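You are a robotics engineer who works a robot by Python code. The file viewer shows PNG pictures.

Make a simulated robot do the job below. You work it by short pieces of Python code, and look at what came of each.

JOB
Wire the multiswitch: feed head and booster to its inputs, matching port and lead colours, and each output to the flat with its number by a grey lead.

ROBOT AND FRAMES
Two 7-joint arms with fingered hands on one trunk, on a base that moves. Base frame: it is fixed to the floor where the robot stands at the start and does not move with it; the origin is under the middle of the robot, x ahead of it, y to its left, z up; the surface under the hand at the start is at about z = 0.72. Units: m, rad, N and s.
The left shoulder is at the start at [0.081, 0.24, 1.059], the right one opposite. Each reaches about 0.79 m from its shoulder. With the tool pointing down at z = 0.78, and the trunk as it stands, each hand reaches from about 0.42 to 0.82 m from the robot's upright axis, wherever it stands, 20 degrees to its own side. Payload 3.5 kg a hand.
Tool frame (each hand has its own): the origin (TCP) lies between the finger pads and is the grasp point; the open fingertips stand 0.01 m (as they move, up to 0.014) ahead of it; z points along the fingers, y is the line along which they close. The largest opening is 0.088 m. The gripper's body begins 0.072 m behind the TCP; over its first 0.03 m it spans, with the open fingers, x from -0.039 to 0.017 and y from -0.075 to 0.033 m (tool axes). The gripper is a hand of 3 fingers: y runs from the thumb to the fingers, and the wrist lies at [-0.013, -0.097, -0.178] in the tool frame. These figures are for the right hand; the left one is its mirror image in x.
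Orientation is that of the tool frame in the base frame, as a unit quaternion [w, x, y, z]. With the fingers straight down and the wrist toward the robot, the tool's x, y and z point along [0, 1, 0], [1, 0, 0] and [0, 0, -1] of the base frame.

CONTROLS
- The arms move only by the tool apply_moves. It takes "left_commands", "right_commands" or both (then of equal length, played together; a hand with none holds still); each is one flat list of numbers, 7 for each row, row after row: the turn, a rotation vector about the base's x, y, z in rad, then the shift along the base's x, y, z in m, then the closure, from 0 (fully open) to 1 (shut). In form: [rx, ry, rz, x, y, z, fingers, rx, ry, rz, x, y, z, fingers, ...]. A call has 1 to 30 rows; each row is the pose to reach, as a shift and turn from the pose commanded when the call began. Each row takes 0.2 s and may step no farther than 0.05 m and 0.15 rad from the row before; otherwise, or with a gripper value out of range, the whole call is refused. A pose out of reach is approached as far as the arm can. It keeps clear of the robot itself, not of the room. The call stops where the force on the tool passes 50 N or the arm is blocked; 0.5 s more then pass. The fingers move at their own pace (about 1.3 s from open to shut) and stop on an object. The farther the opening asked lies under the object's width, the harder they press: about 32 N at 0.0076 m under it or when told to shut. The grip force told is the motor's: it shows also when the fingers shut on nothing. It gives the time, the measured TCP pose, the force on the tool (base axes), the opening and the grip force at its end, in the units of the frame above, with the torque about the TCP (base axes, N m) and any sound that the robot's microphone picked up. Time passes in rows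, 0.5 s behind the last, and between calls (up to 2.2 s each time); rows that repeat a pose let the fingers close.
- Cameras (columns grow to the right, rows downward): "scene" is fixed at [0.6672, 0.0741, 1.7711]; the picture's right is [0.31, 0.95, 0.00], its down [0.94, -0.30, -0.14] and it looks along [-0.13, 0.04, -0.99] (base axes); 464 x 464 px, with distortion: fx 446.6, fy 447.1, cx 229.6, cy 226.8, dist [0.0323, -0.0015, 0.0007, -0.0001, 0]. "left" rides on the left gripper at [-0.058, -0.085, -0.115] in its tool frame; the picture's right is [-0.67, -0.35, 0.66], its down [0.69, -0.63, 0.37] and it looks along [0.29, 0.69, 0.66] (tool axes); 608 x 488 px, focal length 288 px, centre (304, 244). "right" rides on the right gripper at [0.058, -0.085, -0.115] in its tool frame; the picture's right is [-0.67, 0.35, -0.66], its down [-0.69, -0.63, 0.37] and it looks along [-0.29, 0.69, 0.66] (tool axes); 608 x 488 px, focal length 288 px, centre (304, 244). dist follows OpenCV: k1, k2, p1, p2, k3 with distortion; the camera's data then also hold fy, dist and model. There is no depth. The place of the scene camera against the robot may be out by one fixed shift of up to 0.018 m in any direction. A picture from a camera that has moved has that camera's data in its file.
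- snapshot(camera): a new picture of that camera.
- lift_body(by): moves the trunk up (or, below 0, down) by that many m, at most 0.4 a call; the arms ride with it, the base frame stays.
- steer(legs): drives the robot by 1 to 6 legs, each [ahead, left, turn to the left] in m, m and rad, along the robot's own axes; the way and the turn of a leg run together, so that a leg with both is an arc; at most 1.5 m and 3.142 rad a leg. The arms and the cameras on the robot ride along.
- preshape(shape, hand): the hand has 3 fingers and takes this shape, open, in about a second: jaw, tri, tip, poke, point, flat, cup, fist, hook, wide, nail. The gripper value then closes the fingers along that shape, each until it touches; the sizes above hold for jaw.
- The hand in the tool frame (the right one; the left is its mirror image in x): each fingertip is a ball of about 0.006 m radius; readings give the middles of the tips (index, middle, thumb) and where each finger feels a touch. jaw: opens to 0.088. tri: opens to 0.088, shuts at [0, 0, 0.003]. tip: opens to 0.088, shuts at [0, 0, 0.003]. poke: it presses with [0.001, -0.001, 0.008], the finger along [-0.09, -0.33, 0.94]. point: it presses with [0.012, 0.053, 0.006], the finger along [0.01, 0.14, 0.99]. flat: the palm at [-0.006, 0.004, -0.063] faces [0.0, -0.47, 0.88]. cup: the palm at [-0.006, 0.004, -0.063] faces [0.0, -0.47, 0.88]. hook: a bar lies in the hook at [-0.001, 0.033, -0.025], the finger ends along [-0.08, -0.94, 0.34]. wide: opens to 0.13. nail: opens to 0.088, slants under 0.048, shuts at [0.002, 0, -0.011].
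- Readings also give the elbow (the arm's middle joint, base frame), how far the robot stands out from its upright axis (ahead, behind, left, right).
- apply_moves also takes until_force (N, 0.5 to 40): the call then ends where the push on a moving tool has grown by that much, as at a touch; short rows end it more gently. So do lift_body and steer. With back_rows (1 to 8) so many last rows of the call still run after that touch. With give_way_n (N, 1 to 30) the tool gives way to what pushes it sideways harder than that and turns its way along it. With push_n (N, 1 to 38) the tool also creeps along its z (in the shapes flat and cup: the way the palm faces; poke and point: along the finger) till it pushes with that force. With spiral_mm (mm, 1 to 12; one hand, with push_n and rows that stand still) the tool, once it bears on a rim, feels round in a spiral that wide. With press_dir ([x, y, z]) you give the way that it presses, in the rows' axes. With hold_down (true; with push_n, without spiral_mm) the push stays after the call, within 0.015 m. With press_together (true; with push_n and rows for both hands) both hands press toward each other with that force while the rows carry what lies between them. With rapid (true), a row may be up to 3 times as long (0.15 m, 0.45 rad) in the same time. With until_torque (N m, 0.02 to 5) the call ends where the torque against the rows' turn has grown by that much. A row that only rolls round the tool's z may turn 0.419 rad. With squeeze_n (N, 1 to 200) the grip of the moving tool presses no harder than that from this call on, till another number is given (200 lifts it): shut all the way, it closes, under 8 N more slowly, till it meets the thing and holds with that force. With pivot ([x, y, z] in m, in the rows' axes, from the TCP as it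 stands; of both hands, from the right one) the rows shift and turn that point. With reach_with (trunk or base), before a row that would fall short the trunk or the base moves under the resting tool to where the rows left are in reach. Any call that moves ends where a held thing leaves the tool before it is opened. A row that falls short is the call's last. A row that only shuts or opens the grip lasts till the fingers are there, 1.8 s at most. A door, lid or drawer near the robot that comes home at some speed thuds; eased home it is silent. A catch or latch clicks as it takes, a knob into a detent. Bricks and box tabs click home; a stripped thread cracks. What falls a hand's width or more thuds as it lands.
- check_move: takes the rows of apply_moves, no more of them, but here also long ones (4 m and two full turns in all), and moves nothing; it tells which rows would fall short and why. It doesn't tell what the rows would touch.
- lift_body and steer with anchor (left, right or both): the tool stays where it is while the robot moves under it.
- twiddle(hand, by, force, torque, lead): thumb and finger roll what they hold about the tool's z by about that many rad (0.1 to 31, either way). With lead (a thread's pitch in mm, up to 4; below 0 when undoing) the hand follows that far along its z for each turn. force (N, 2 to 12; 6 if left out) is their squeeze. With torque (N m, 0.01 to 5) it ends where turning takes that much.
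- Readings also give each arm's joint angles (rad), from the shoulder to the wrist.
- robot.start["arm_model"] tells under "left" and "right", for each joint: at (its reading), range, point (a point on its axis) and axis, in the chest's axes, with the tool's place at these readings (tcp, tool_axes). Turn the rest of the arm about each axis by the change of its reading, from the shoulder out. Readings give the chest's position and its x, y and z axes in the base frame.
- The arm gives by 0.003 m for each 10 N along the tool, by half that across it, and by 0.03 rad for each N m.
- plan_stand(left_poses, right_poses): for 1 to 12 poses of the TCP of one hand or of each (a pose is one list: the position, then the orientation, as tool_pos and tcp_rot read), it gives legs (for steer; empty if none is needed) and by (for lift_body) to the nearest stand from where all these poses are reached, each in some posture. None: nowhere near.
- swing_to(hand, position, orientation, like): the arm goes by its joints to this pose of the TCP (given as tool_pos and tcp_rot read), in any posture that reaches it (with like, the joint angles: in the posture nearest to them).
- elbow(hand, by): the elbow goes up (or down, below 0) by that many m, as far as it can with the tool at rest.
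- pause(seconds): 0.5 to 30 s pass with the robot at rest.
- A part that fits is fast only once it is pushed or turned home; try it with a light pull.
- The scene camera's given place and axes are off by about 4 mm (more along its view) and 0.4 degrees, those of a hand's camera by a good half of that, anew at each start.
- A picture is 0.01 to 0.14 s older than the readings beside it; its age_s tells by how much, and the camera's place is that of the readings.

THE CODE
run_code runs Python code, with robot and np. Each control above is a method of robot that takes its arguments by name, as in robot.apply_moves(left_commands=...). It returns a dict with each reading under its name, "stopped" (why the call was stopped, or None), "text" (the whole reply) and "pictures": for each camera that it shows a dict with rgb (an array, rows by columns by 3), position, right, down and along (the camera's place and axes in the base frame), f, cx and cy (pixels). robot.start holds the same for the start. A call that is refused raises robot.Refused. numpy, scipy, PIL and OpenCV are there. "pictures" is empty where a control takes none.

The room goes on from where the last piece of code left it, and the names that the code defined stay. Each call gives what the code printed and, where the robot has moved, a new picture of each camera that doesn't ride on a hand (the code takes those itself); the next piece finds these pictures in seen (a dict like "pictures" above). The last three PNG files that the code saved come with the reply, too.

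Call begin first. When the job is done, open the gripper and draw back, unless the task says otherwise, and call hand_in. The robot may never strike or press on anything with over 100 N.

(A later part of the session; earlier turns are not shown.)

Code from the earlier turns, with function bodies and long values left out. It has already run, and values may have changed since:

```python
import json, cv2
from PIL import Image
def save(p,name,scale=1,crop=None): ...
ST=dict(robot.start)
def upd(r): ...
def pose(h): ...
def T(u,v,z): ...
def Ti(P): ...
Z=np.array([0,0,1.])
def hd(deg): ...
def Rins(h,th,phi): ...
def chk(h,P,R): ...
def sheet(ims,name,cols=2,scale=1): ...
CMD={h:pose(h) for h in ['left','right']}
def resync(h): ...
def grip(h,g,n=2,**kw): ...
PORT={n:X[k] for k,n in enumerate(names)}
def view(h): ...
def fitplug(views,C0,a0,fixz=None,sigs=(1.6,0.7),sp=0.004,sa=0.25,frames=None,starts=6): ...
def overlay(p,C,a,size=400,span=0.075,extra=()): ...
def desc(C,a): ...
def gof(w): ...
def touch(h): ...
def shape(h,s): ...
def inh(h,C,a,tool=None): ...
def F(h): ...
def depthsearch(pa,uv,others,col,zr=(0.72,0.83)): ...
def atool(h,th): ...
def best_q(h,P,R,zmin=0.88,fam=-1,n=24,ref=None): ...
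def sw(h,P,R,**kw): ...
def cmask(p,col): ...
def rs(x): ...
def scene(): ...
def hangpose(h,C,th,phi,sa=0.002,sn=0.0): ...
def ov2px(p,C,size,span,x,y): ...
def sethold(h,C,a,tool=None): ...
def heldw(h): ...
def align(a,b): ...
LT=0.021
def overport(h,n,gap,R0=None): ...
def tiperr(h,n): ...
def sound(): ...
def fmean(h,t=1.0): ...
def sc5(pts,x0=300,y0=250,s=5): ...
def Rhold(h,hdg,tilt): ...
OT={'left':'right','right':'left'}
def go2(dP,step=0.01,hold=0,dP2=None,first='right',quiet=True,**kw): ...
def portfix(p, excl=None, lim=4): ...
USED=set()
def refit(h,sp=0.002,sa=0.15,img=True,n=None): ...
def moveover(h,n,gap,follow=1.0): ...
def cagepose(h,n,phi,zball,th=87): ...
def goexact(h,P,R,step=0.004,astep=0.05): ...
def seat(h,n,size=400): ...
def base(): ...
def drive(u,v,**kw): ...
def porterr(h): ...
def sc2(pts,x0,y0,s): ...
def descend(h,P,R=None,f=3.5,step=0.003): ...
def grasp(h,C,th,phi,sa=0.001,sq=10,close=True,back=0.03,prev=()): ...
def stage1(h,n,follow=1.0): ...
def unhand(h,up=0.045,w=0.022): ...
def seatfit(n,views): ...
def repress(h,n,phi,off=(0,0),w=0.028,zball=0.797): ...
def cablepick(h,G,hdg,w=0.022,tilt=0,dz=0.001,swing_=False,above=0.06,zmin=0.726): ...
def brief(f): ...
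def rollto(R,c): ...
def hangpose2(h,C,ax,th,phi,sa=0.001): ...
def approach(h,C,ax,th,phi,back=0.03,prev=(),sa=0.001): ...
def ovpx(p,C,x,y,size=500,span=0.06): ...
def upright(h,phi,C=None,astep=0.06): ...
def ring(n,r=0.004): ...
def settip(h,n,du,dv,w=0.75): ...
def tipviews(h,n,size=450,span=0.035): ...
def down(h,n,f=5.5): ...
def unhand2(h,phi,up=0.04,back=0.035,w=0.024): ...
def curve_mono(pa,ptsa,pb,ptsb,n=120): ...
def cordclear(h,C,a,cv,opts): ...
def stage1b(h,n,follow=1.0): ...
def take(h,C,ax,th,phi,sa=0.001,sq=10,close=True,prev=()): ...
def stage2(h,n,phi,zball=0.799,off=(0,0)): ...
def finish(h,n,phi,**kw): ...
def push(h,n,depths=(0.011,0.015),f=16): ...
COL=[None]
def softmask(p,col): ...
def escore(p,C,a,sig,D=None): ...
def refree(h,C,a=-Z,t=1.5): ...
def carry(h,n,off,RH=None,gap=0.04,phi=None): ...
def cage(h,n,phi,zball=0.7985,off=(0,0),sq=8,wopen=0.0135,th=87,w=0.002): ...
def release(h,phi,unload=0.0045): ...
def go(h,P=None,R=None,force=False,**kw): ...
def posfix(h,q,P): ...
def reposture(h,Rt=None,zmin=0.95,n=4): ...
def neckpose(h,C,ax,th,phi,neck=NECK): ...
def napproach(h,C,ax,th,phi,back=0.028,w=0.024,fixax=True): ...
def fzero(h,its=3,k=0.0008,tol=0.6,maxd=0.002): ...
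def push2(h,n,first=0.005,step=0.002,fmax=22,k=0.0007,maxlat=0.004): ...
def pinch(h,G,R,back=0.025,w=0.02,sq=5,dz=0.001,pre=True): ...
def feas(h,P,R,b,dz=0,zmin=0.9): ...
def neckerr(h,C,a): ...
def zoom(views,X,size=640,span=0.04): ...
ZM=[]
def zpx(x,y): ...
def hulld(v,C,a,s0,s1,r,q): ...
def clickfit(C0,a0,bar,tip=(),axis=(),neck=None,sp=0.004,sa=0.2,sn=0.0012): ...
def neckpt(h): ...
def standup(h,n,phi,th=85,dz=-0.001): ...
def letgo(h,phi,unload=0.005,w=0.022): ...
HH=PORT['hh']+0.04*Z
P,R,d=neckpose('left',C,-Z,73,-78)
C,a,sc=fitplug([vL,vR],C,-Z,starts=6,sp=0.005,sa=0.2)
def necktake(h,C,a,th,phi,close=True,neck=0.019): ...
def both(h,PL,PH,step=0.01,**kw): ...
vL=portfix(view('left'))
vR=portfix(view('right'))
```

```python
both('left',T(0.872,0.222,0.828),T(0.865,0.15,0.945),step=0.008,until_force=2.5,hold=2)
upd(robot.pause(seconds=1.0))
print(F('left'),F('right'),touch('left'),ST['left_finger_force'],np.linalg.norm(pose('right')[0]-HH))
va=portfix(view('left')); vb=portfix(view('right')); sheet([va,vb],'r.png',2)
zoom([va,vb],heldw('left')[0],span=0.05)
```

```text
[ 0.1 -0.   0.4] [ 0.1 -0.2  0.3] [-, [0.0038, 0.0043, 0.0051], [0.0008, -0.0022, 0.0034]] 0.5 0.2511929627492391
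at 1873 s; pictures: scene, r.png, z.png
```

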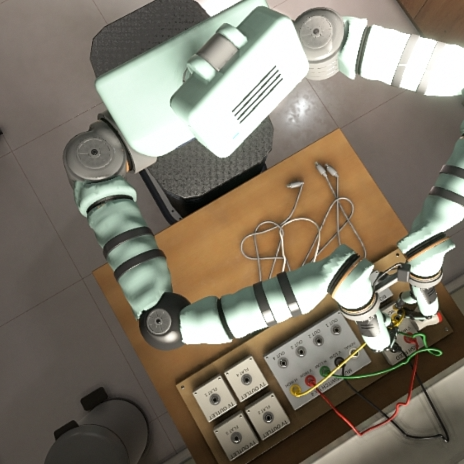

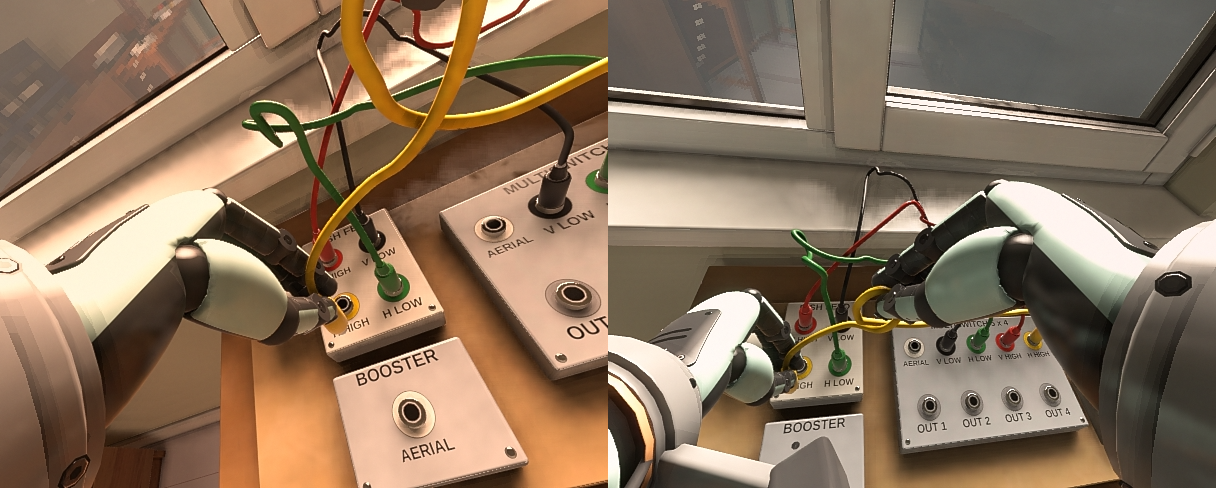

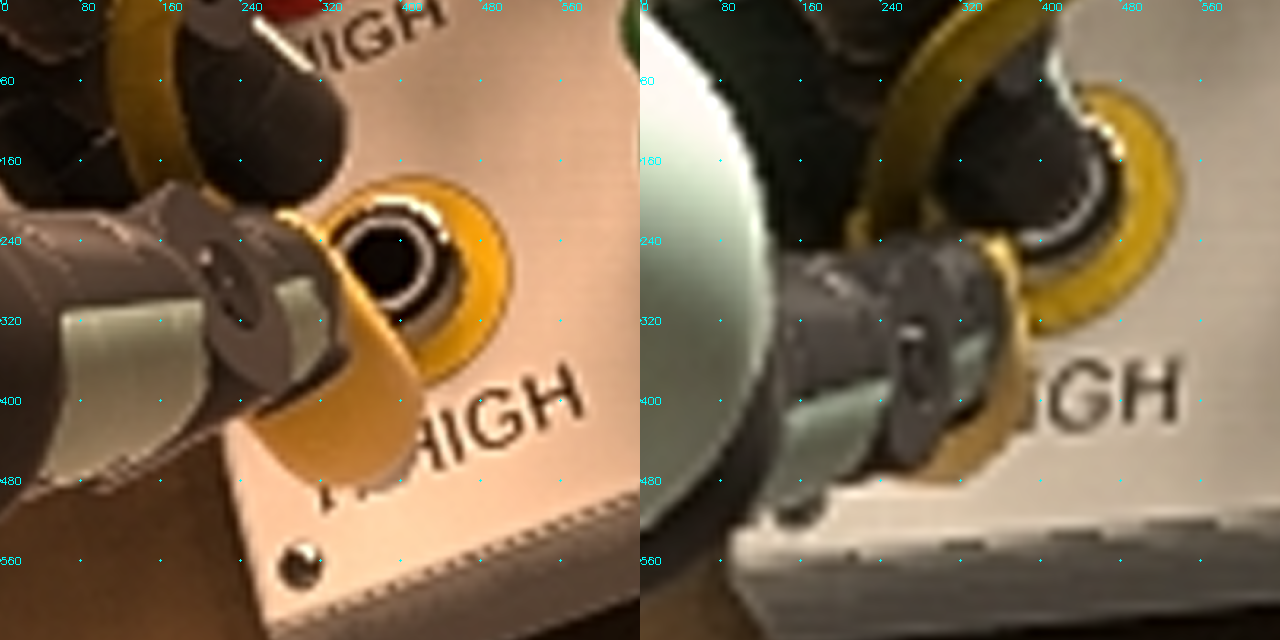

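```python
C,a=heldw('left')
C3,a3=clickfit(C,a,[(300,215),(335,255),(370,305),(405,355),(422,395),(412,445),(385,475),(350,485),(305,470),(265,435),(245,418),(1000,238),(1020,275),(1030,340),(1025,400),(1005,445),(975,475),(940,484),(895,472)],tip=[(395,482),(412,465)],axis=[(890,222)])
print(inh('left',C3,a3),np.round(Ti(C3-0.018*a3-neckpt('left'))*1000,1))
sheet([overlay(v,C3,a3,500,0.05) for v in (va,vb)],'r.png',2)
```

```text
C [0.8729 0.2245 0.8067] head 69.7 pitch -87.5 rms 1.14 tip sd [0.7 0.6 1.8]
inhand c [ 8.3  1.2 22.6] th 70.7 yaw 1.5 [ 0.8  1.8 -2.7]
at 1873 s; pictures: r.png
```

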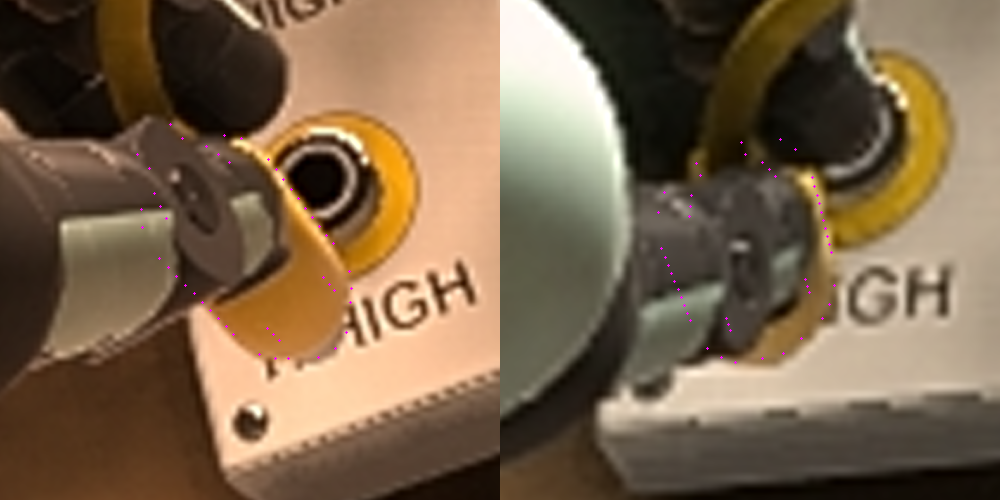

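```python
def hover(h,n,gap=0.003,follow=0.8):
    C,a=heldw(h); d=PORT[n]+gap*Z-(C+LT*a); dh=d-d[2]*Z
    if d[2]>0: go2(d[2]*Z,step=0.004,first=h,dP2=d[2]*Z*follow)
    r=go2(dh,step=0.006,first=h,until_force=3,dP2=dh*follow)
    go2(min(d[2],0)*Z,step=0.004,first=h,hold=3,dP2=min(d[2],0)*Z*follow)
    print(tiperr(h,n),F(h),F(OT[h]),touch(h))
    look(h,n)
def look(h,n,span=0.04):
    VV[:]=[portfix(view(h)),portfix(view(OT[h]))]; zoom(VV,PORT[n]+0.011*Z,span=span)
VV=[]
sethold('left',C3,a3); n='dhh'; h='left'
hover(h,n)
```

```text
(array([ 0.7, -0.9,  3.6]), 2.5) [ 0.1 -0.  -0.4] [0.3 0.2 0.4] [-, [0.0042, 0.003, 0.0052], [0.0009, -0.0019, 0.003]]
at 1877 s; pictures: scene, z.png
```

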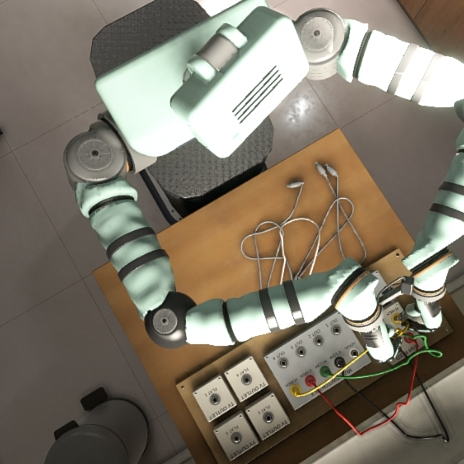

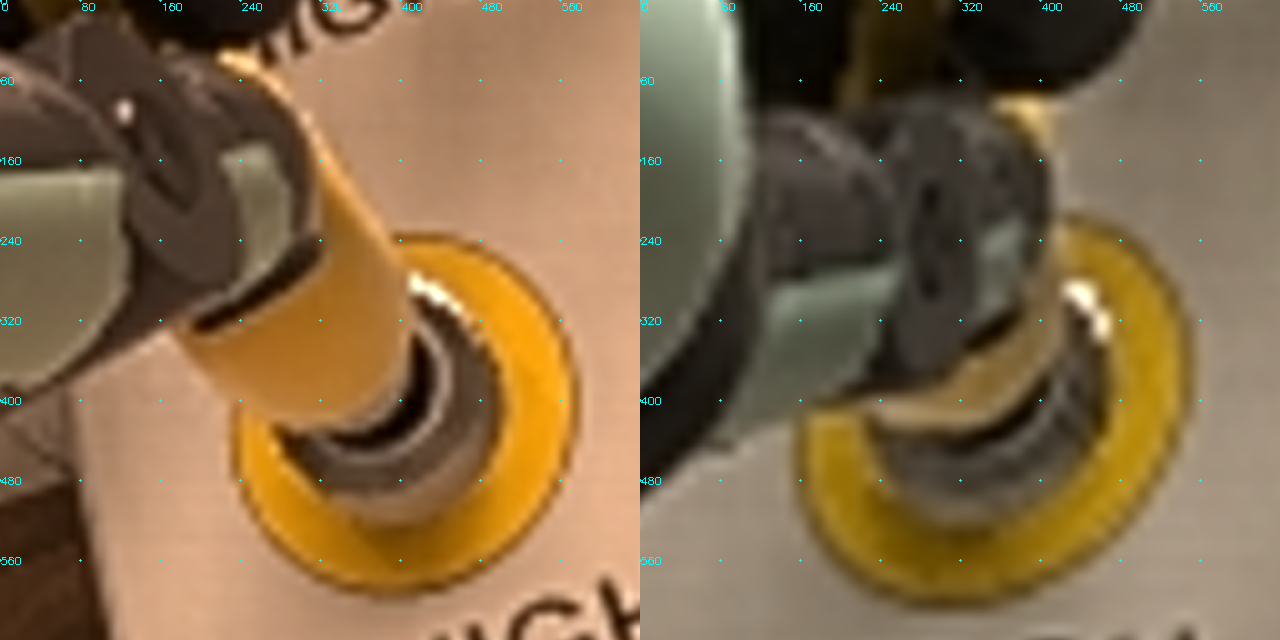

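```python
r=go2(-0.007*Z,step=0.001,until_force=3,first=h,dP2=-0.005*Z); print(tiperr(h,n),sound(),np.round(Ti(neckpt(h)-PORT[n])*1000,1),np.round(Ti(fmean(h,0.6)),1),touch(h))
look(h,n)
```

```text
(array([-0.1, -1.2, -1.8]), 2.5) [] [-1.7 -4.9 40. ] [1.  0.4 2.9] [-, [0.0065, 0.0055, 0.009], [0.0009, -0.0013, 0.0033]]
at 1879 s; pictures: scene, z.png
```

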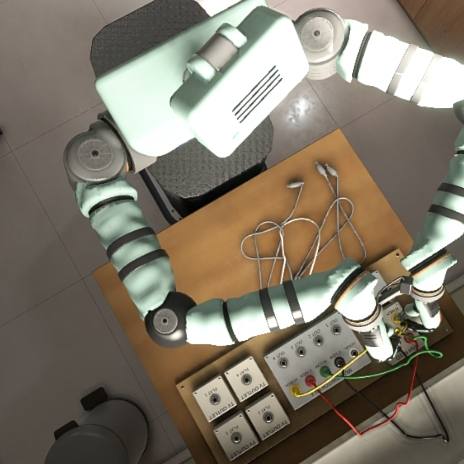

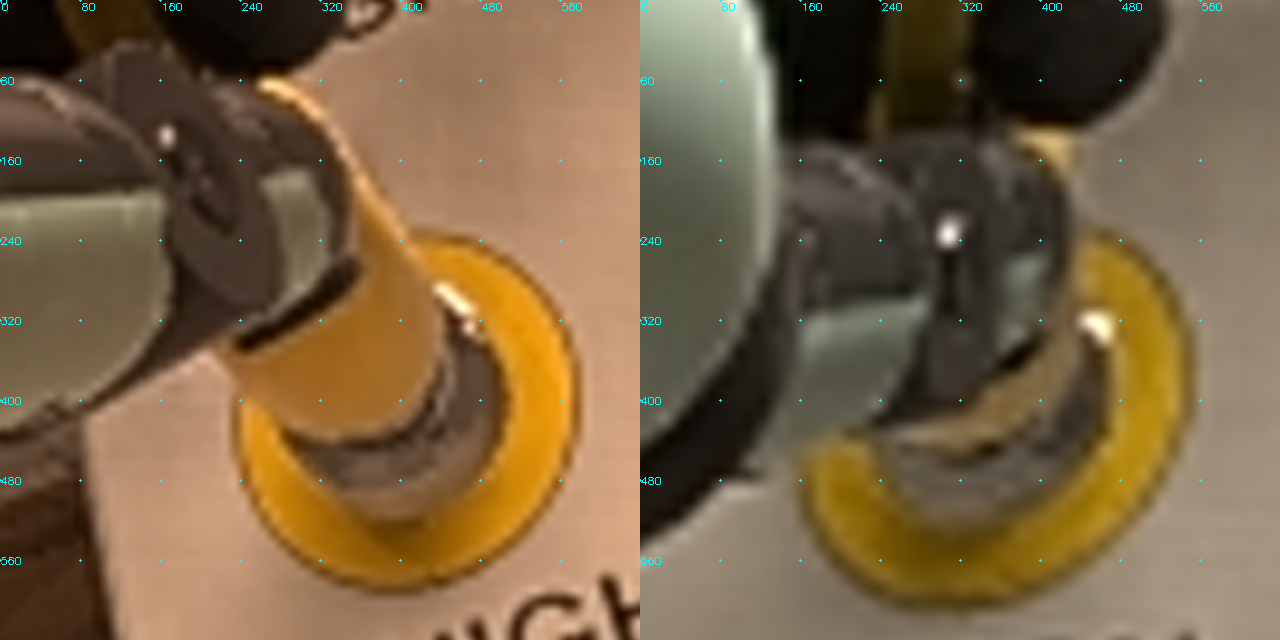

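```python
def standup(h,n,phi,th=85,z=None,off=0.0012):
    N=neckpt(h); R=Rins(h,th,phi); t=np.array(ST[h+'_fingertips']); c=(t[0]+t[1])/4+t[2]/2+np.array([0,0.0005,0])
    X=PORT[n]+off*hd(phi); X[2]=N[2]-0.0005 if z is None else PORT[n][2]+z; print('neck',np.round(Ti(N-PORT[n])*1000,1))
    go(h,X-R@c,R,step=0.001,astep=0.03,hold=2,quiet=True)
    print('neck',np.round(Ti(neckpt(h)-PORT[n])*1000,1),np.round(Ti(fmean(h,0.6)),1),touch(h),ST[h+'_finger_force'])
standup(h,n,-78,z=0.039)
look(h,n)
```

```text
neck [-1.7 -5.  40. ]
neck [ 0.3 -0.8 38.4] [-0.1 -0.4  0.8] [[-0.0019, 0.0022, 0.0042], [0.0041, 0.0026, 0.0045], [0.0008, -0.0024, 0.0045]] 1.6
at 1882 s; pictures: scene, z.png
```

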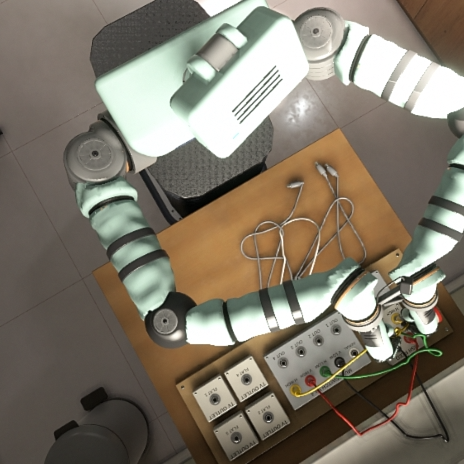

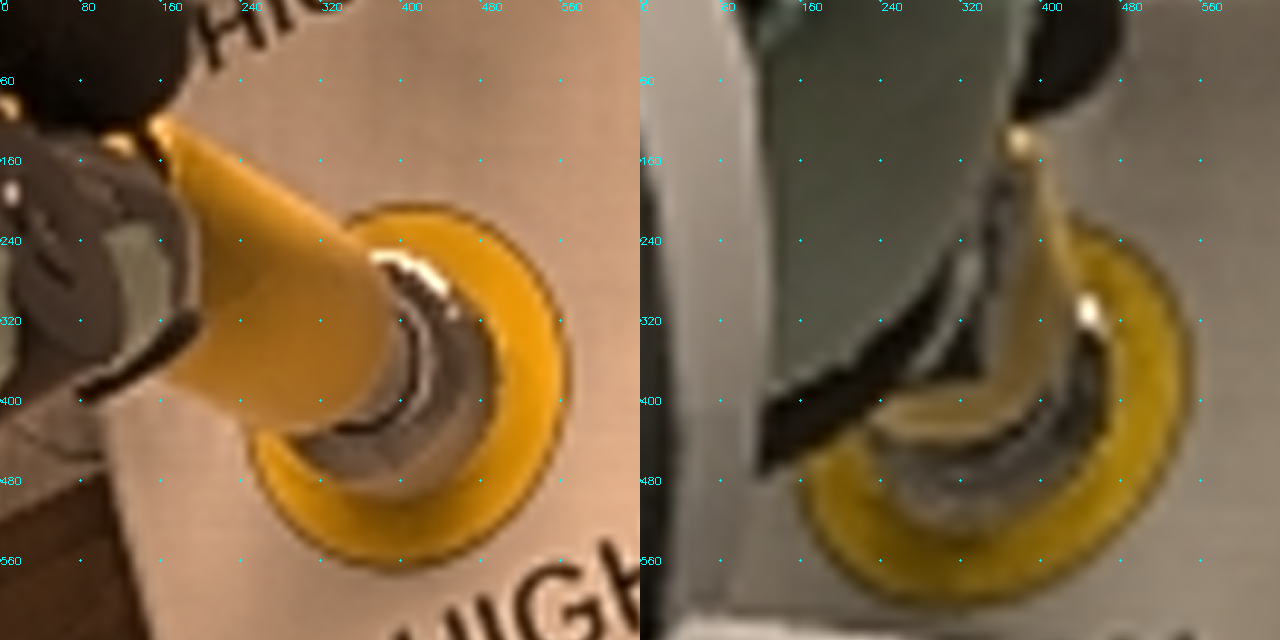

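```python
ok=push2(h,n,first=0.006,fmax=14,k=0); print(ok,np.round(Ti(neckpt(h)-PORT[n])*1000,1))
look(h,n)
```

```text
z 0.8009 [0.9 0.6 6.3] [] None [[-0.0016, 0.0019, 0.0039], [0.0053, 0.0043, 0.0079], [0.0012, -0.0033, 0.0034]]
z 0.7993 [1.  0.6 7.5] [] None [[-0.0025, 0.0018, 0.0037], [0.0048, 0.0057, 0.0084], [0.0011, -0.0035, 0.0041]]
z 0.7980 [ 1.5  1.3 10.5] [] None [[-0.002, 0.0029, 0.0043], [0.0054, 0.0028, 0.0079], [0.0011, -0.0028, 0.0049]]
z 0.7960 [1.  1.1 8.7] [] None [[-0.0025, 0.0018, 0.004], [0.0056, 0.0046, 0.0075], [0.0012, -0.0039, 0.0046]]
z 0.7943 [0.8 1.1 9.3] ['heard: snap'] None [[-0.0024, 0.0021, 0.0046], [0.005, 0.0042, 0.0078], [0.0003, -0.0039, 0.004]]
True [ 0.3 -0.9 30.1]
at 1888 s; pictures: scene, z.png
```

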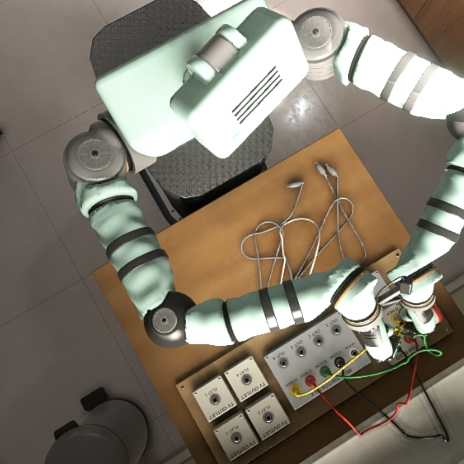

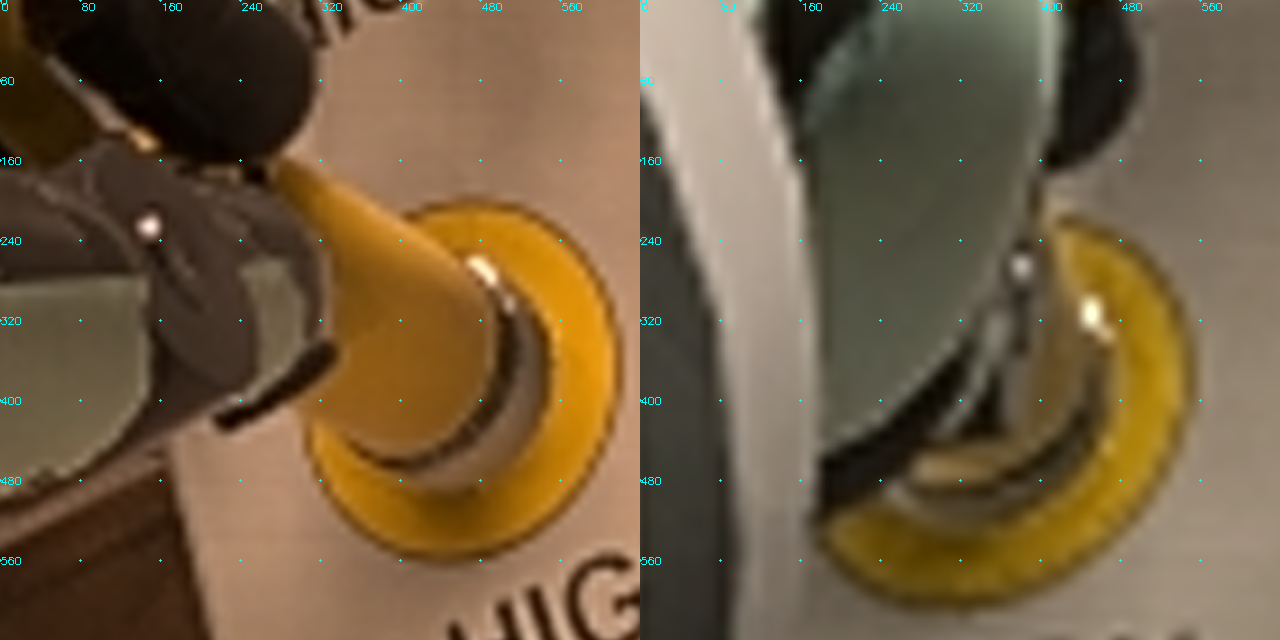

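```python
USED.add('dhh')
letgo('left',-78)
go('left',CMD['left'][0]+T(-0.02,0.04,0.03),step=0.01,quiet=True,until_force=3)
go('left',T(0.76,0.28,0.93),Rins('left',50,-70),step=0.025,quiet=True)
for P,R in [(T(0.90,0.10,0.95),Rins('right',55,62)),(T(0.98,0.09,0.925),Rins('right',55,62)),(T(1.02,0.09,0.89),Rins('right',55,62))]:
    print(np.linalg.norm(P-HH),np.linalg.norm(P-PORT['dhh']-0.04*Z),chk('right',P,R)[:100])
go('right',T(0.90,0.11,0.93),step=0.008,until_force=3)
vL=view('left'); vR=view('right'); sheet([vL,vR],'r.png',2)
```

```text
letgo None [-0.2  0.   0.3] [-0.3 -0.  -0.1] None []
0.21089903915750252 0.19452945923954118 every row is in reach
0.19537795138476216 0.19931116795423526 every row is in reach
0.1929300721456824 0.2003430952785638 every row is in reach
right T [0.892  0.1373 0.9264] F [ 0.3  1.7 -3. ] w 0.0 gf 4.9 q [ 1.96  0.59 -1.18  1.47  1.34 -1.62  2.53] el [ 0.65 -0.18  1.03] stop stopped in row 4 (right hand): the force on the tool changed by as much as was asked; the commanded pose now lies on the row's line, as far along as the tool got
at 1901 s; pictures: scene, r.png
```

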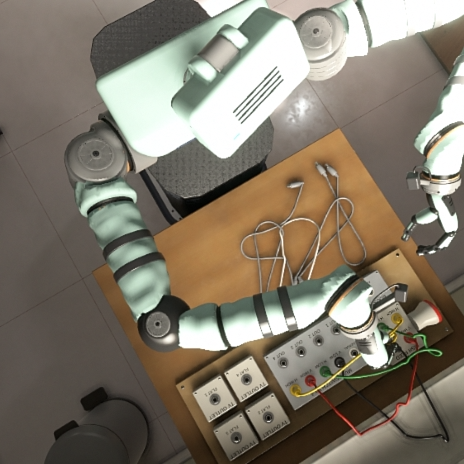

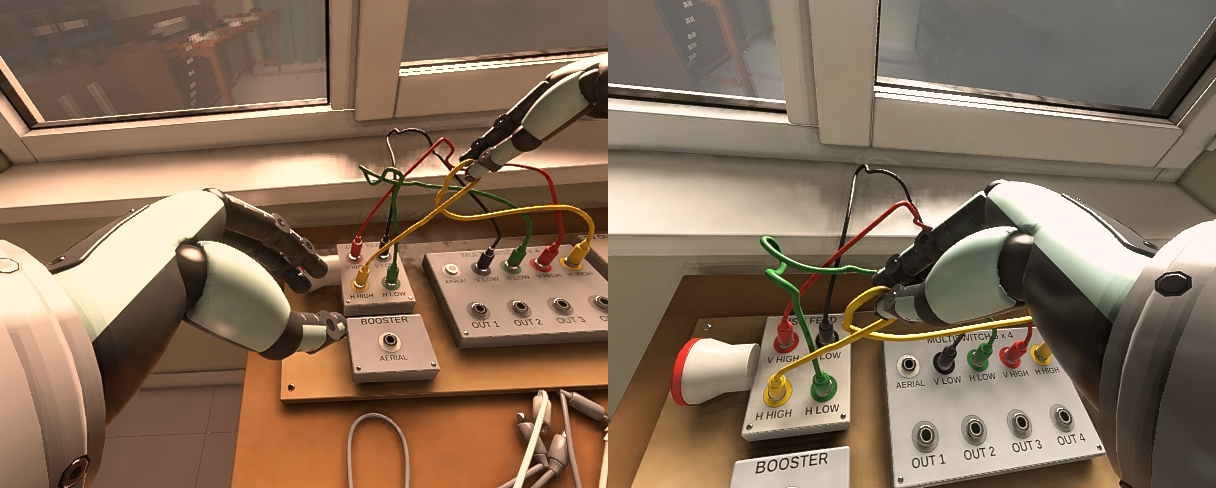

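```python
go('right',T(0.90,0.15,0.915),step=0.005,quiet=True)
r=go('right',T(0.965,0.15,0.895),step=0.006,until_force=2.5)
v1=view('left')
grip('right',gof(0.04),n=4)
vL=view('left'); vR=view('right'); sheet([v1,vL,vR],'r.png',2)
```

```text
right T [0.9646 0.1485 0.8941] F [-0.4 -0.5  0.9] w 0.0 gf 5.0 q [ 1.93  0.42 -1.16  1.04  1.22 -1.36  2.23] el [ 0.65 -0.14  1.01] stop None
at 1908 s; pictures: scene, r.png
```

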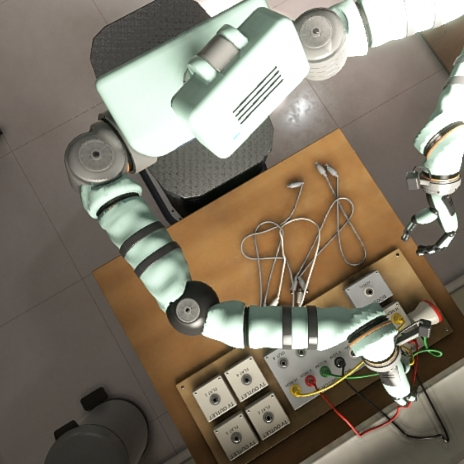

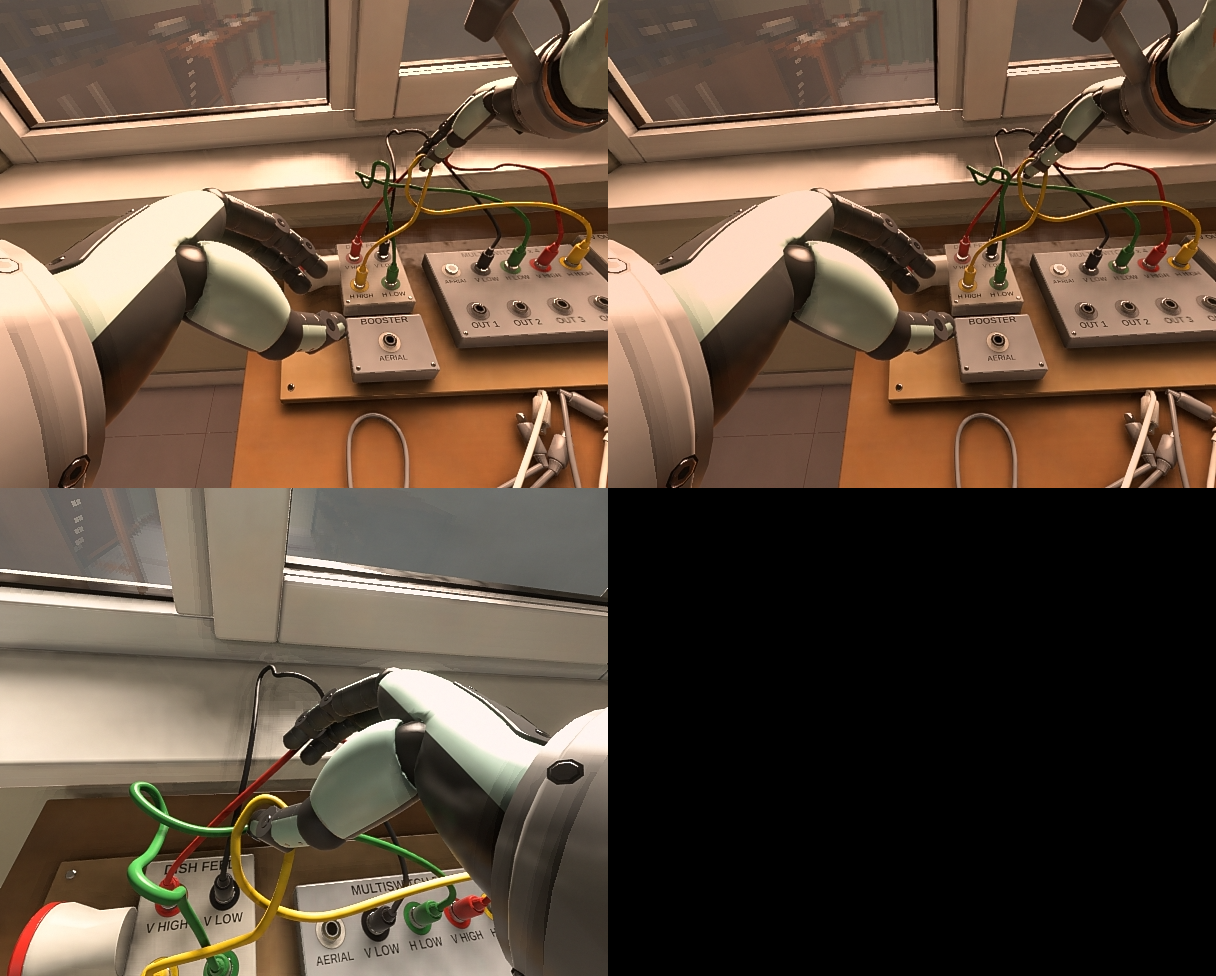

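```python
R=CMD['right'][1]
r=go('right',CMD['right'][0]-0.03*R[:,2]-0.008*R[:,1],step=0.003,until_force=2.0,quiet=True); print(F('right'),r['stopped'])
v1=view('right')
if not r['stopped']:
    r=go('right',CMD['right'][0]-0.03*R[:,2],step=0.003,until_force=2.0,quiet=True); print(F('right'),r['stopped'])
vL=view('left'); vR=view('right'); sheet([v1,vR,vL],'r.png',2)
```

```text
[-0.  -0.2 -0.1] None
[ 0.   1.  -0.6] None
at 1914 s; pictures: scene, r.png
```

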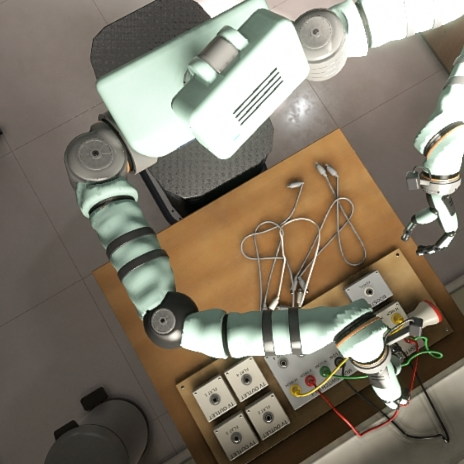

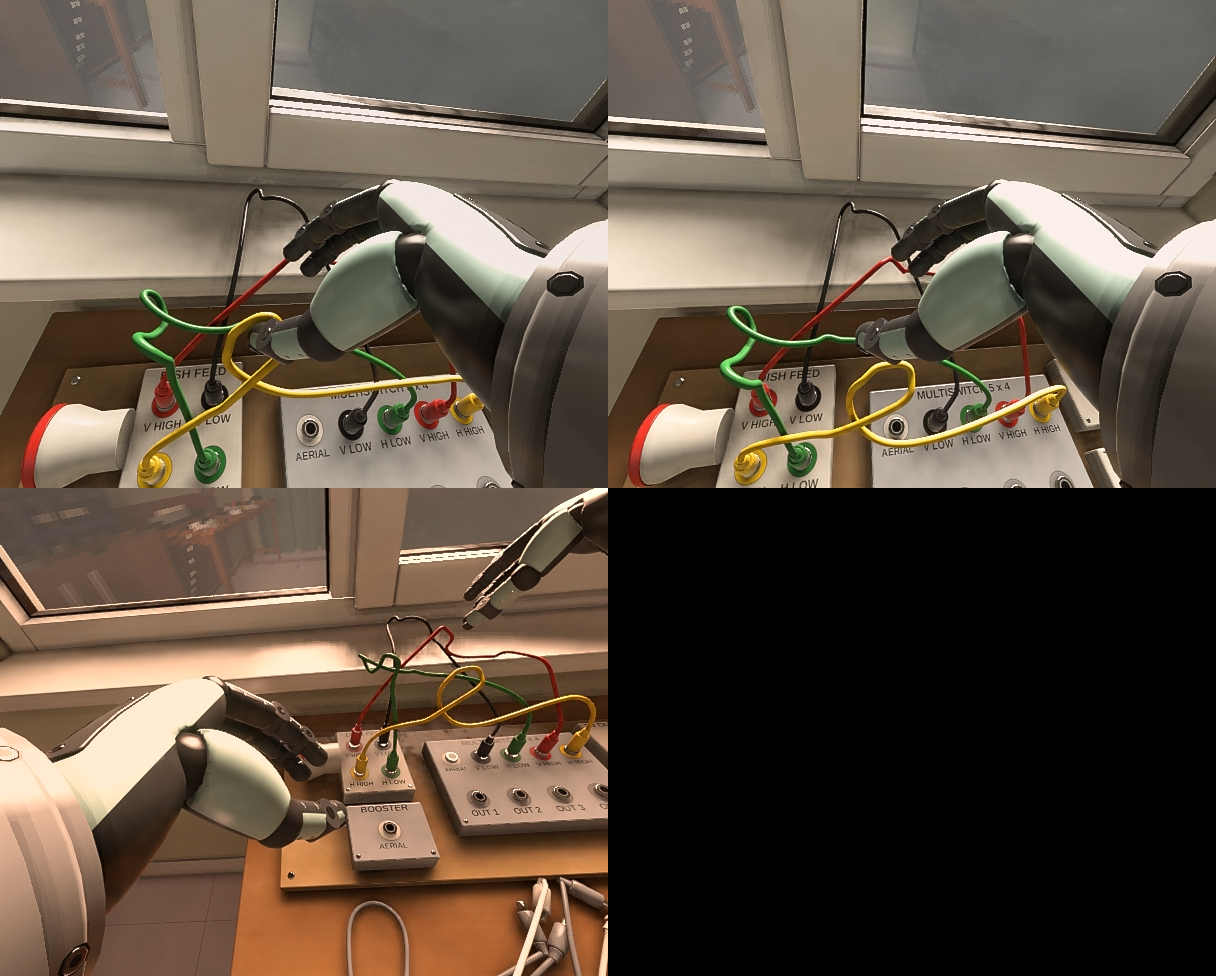

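```python
go('right',T(0.90,0.06,0.98),step=0.02,quiet=True)
go('right',T(0.80,-0.03,0.88),Rins('right',60,65),step=0.02,quiet=True)
go('left',T(0.79,0.22,0.87),Rins('left',55,-65),step=0.02,quiet=True)
vL=portfix(view('left')); vR=portfix(view('right')); COL[0]=None
ims=[]
for n in ['dhh','dhl','dvh','dvl','vl','hl','vh','hh']:
    ims+=[cv2.resize(i,(200,200)) for i in seatfit(n,[vL,vR])]
sheet(ims,'r.png',8); sheet([vL,vR],'h.png',2)
```

```text
dhh centre over socket [ 0.2 -1.  12.9] tilt 4.6 4.1
dhl centre over socket [ 0.1  1.  11.5] tilt 5.7 6.1
dvh centre over socket [ 1.8 -1.  12.8] tilt 5.8 4.9
dvl centre over socket [ 1.3  0.  12.7] tilt 2.5 6.3
vl centre over socket [ 0.9 -0.4 10.8] tilt 8.7 7.0
hl centre over socket [ 0.3  0.2 13.2] tilt 6.8 7.1
vh centre over socket [ 0.2 -0.6 12. ] tilt 6.2 7.1
hh centre over socket [-0.3  0.4 10.6] tilt 1.3 4.7
at 1922 s; pictures: scene, r.png, h.png
```

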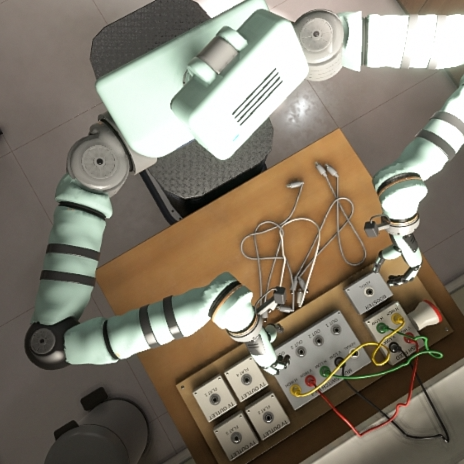

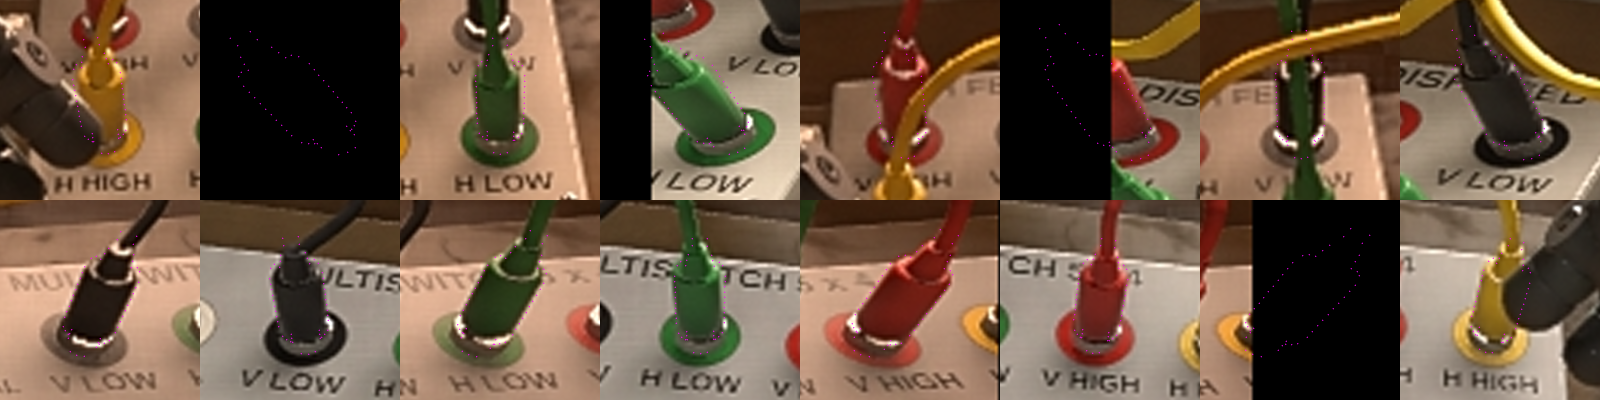

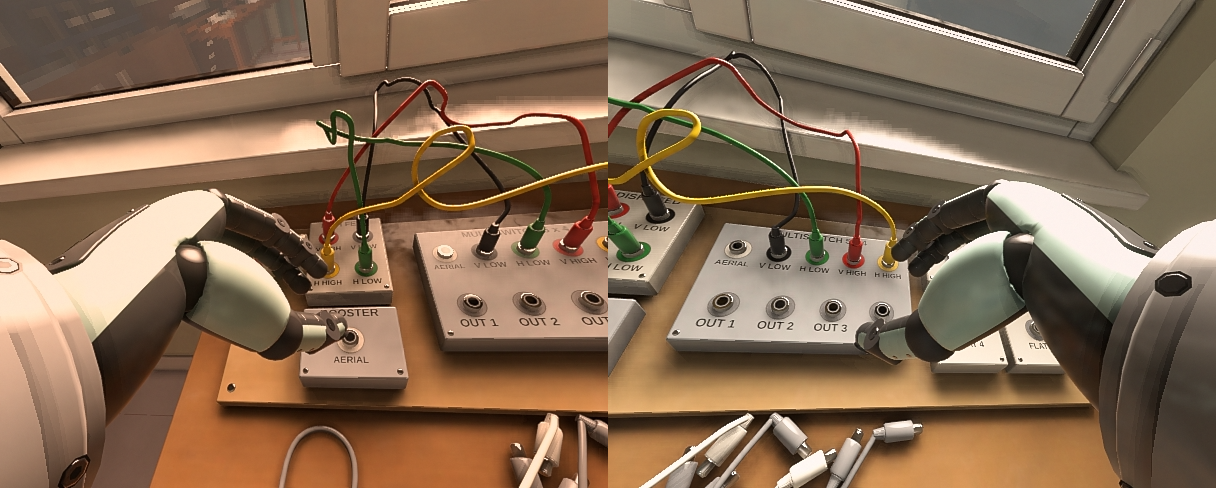

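```python
go('right',T(0.79,-0.06,0.93),Rins('right',80,80),step=0.02,quiet=True)
go('left',T(0.79,0.27,0.93),Rins('left',80,-80),step=0.02,quiet=True)
upd(robot.lift_body(by=0.06)); resync('left'); resync('right')
drive(0.12,0.08)
go('right',T(0.70,-0.03,0.86),Rins('right',95,95),step=0.025,quiet=True)
go('left',T(0.70,0.27,0.86),Rins('left',95,-95),step=0.025,quiet=True)
vL=portfix(view('left')); vR=portfix(view('right')); vS=scene()
save(vL,'l.png',2); save(vR,'r.png',2)
```

```text
base [0.1243 0.0839 0.223 ] None
at 1933 s; pictures: scene, l.png, r.png
```

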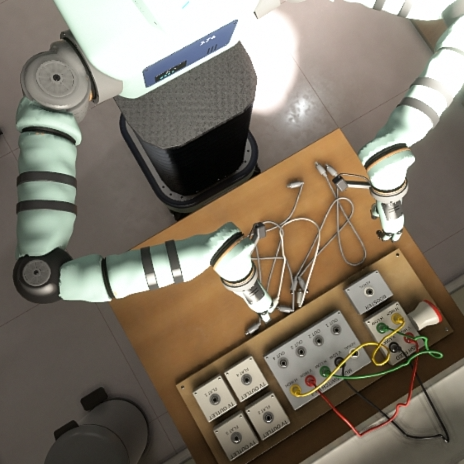

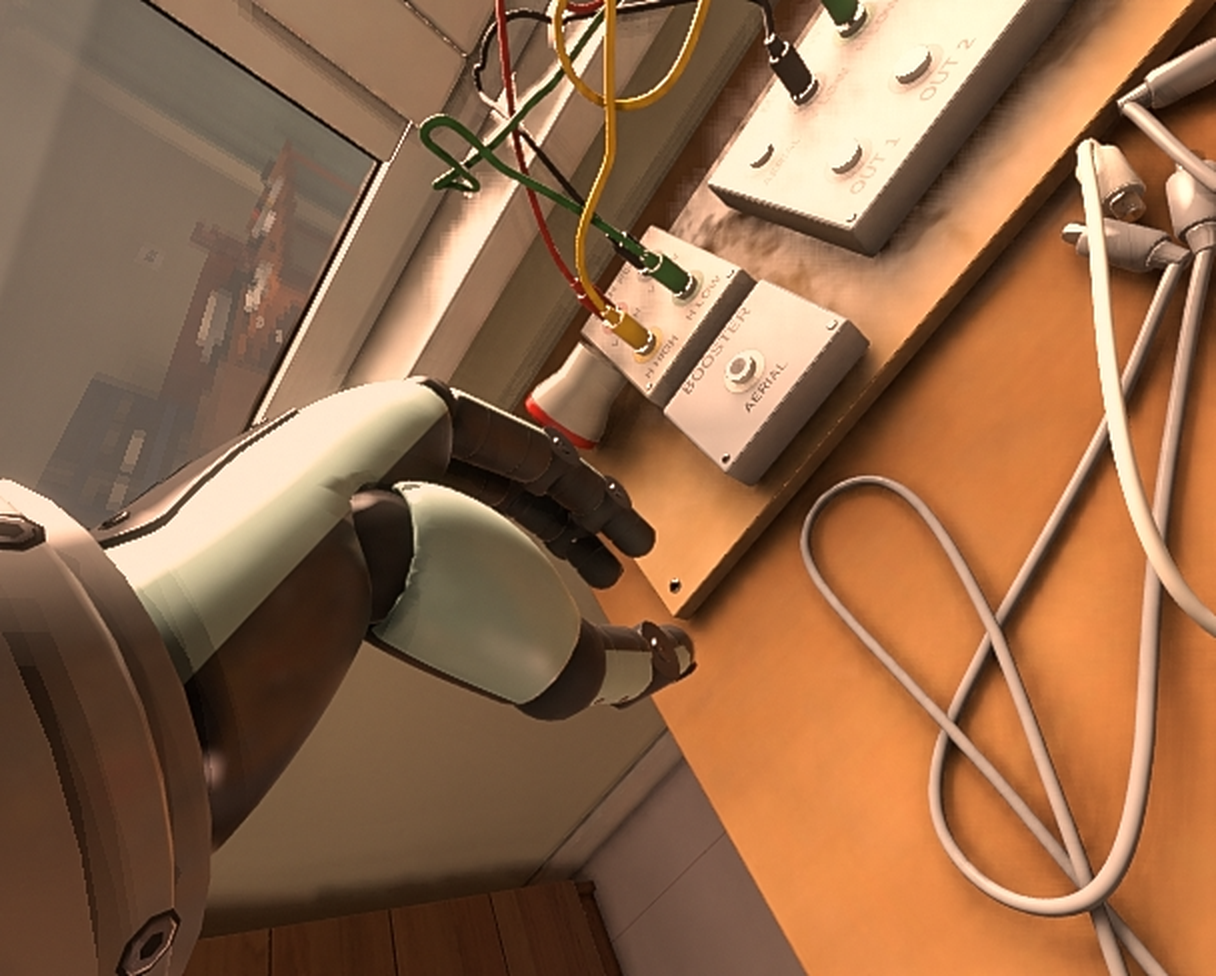

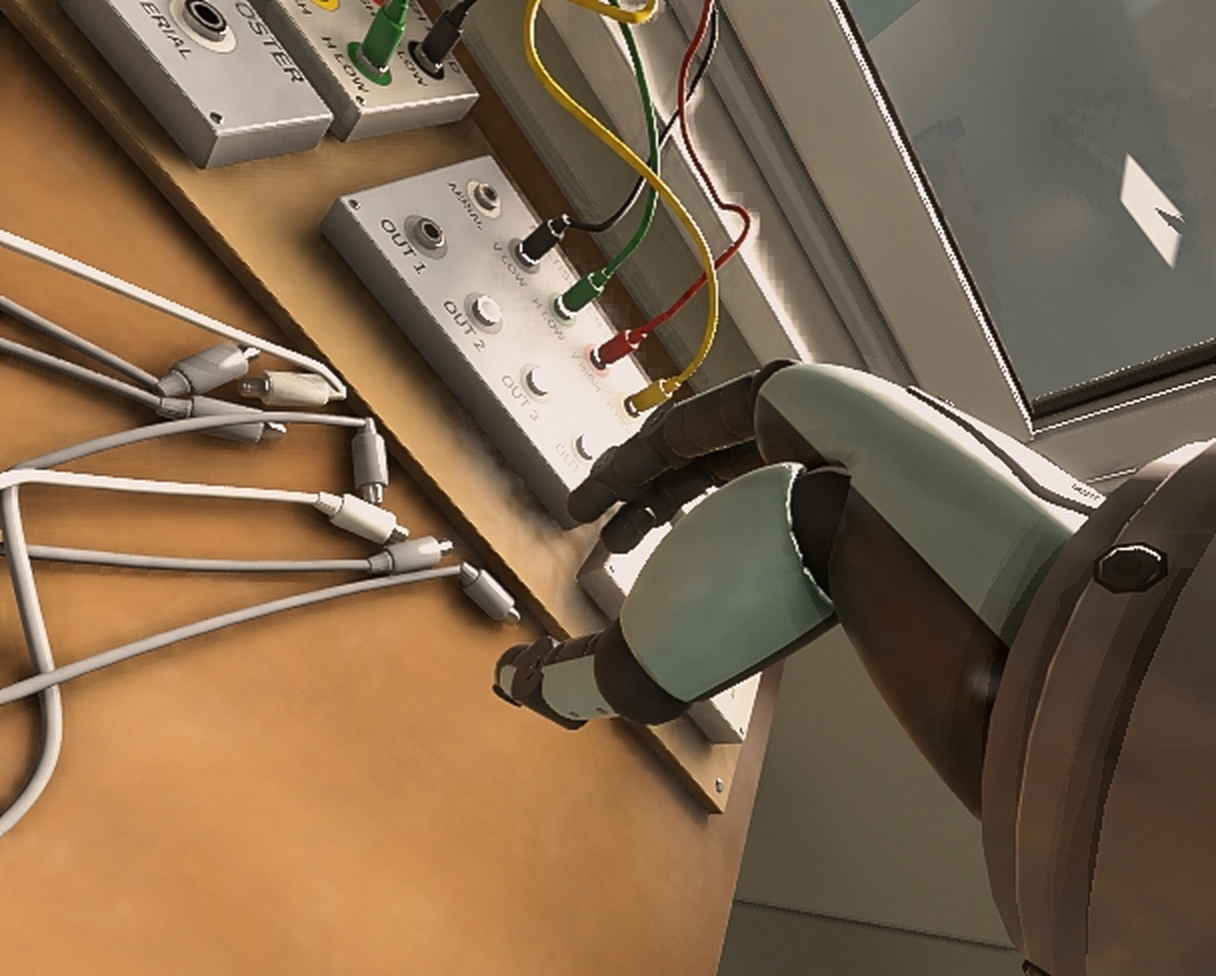

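```python
vL0,vR0=vL,vR
go('right',T(0.60,-0.05,0.84),Rins('right',95,100),step=0.025,quiet=True)
go('left',T(0.60,0.24,0.84),Rins('left',95,-100),step=0.025,quiet=True)
vL=portfix(view('left')); vR=portfix(view('right'))
save(vL,'l.png',3,(290,60,608,488)); save(vR,'r.png',3,(0,60,318,488))
sheet([Image.open('l.png'),Image.open('r.png')],'h.png',2,0.8)
import os; os.remove('l.png'); os.remove('r.png')
```

```text
at 1938 s; pictures: scene, h.png
```

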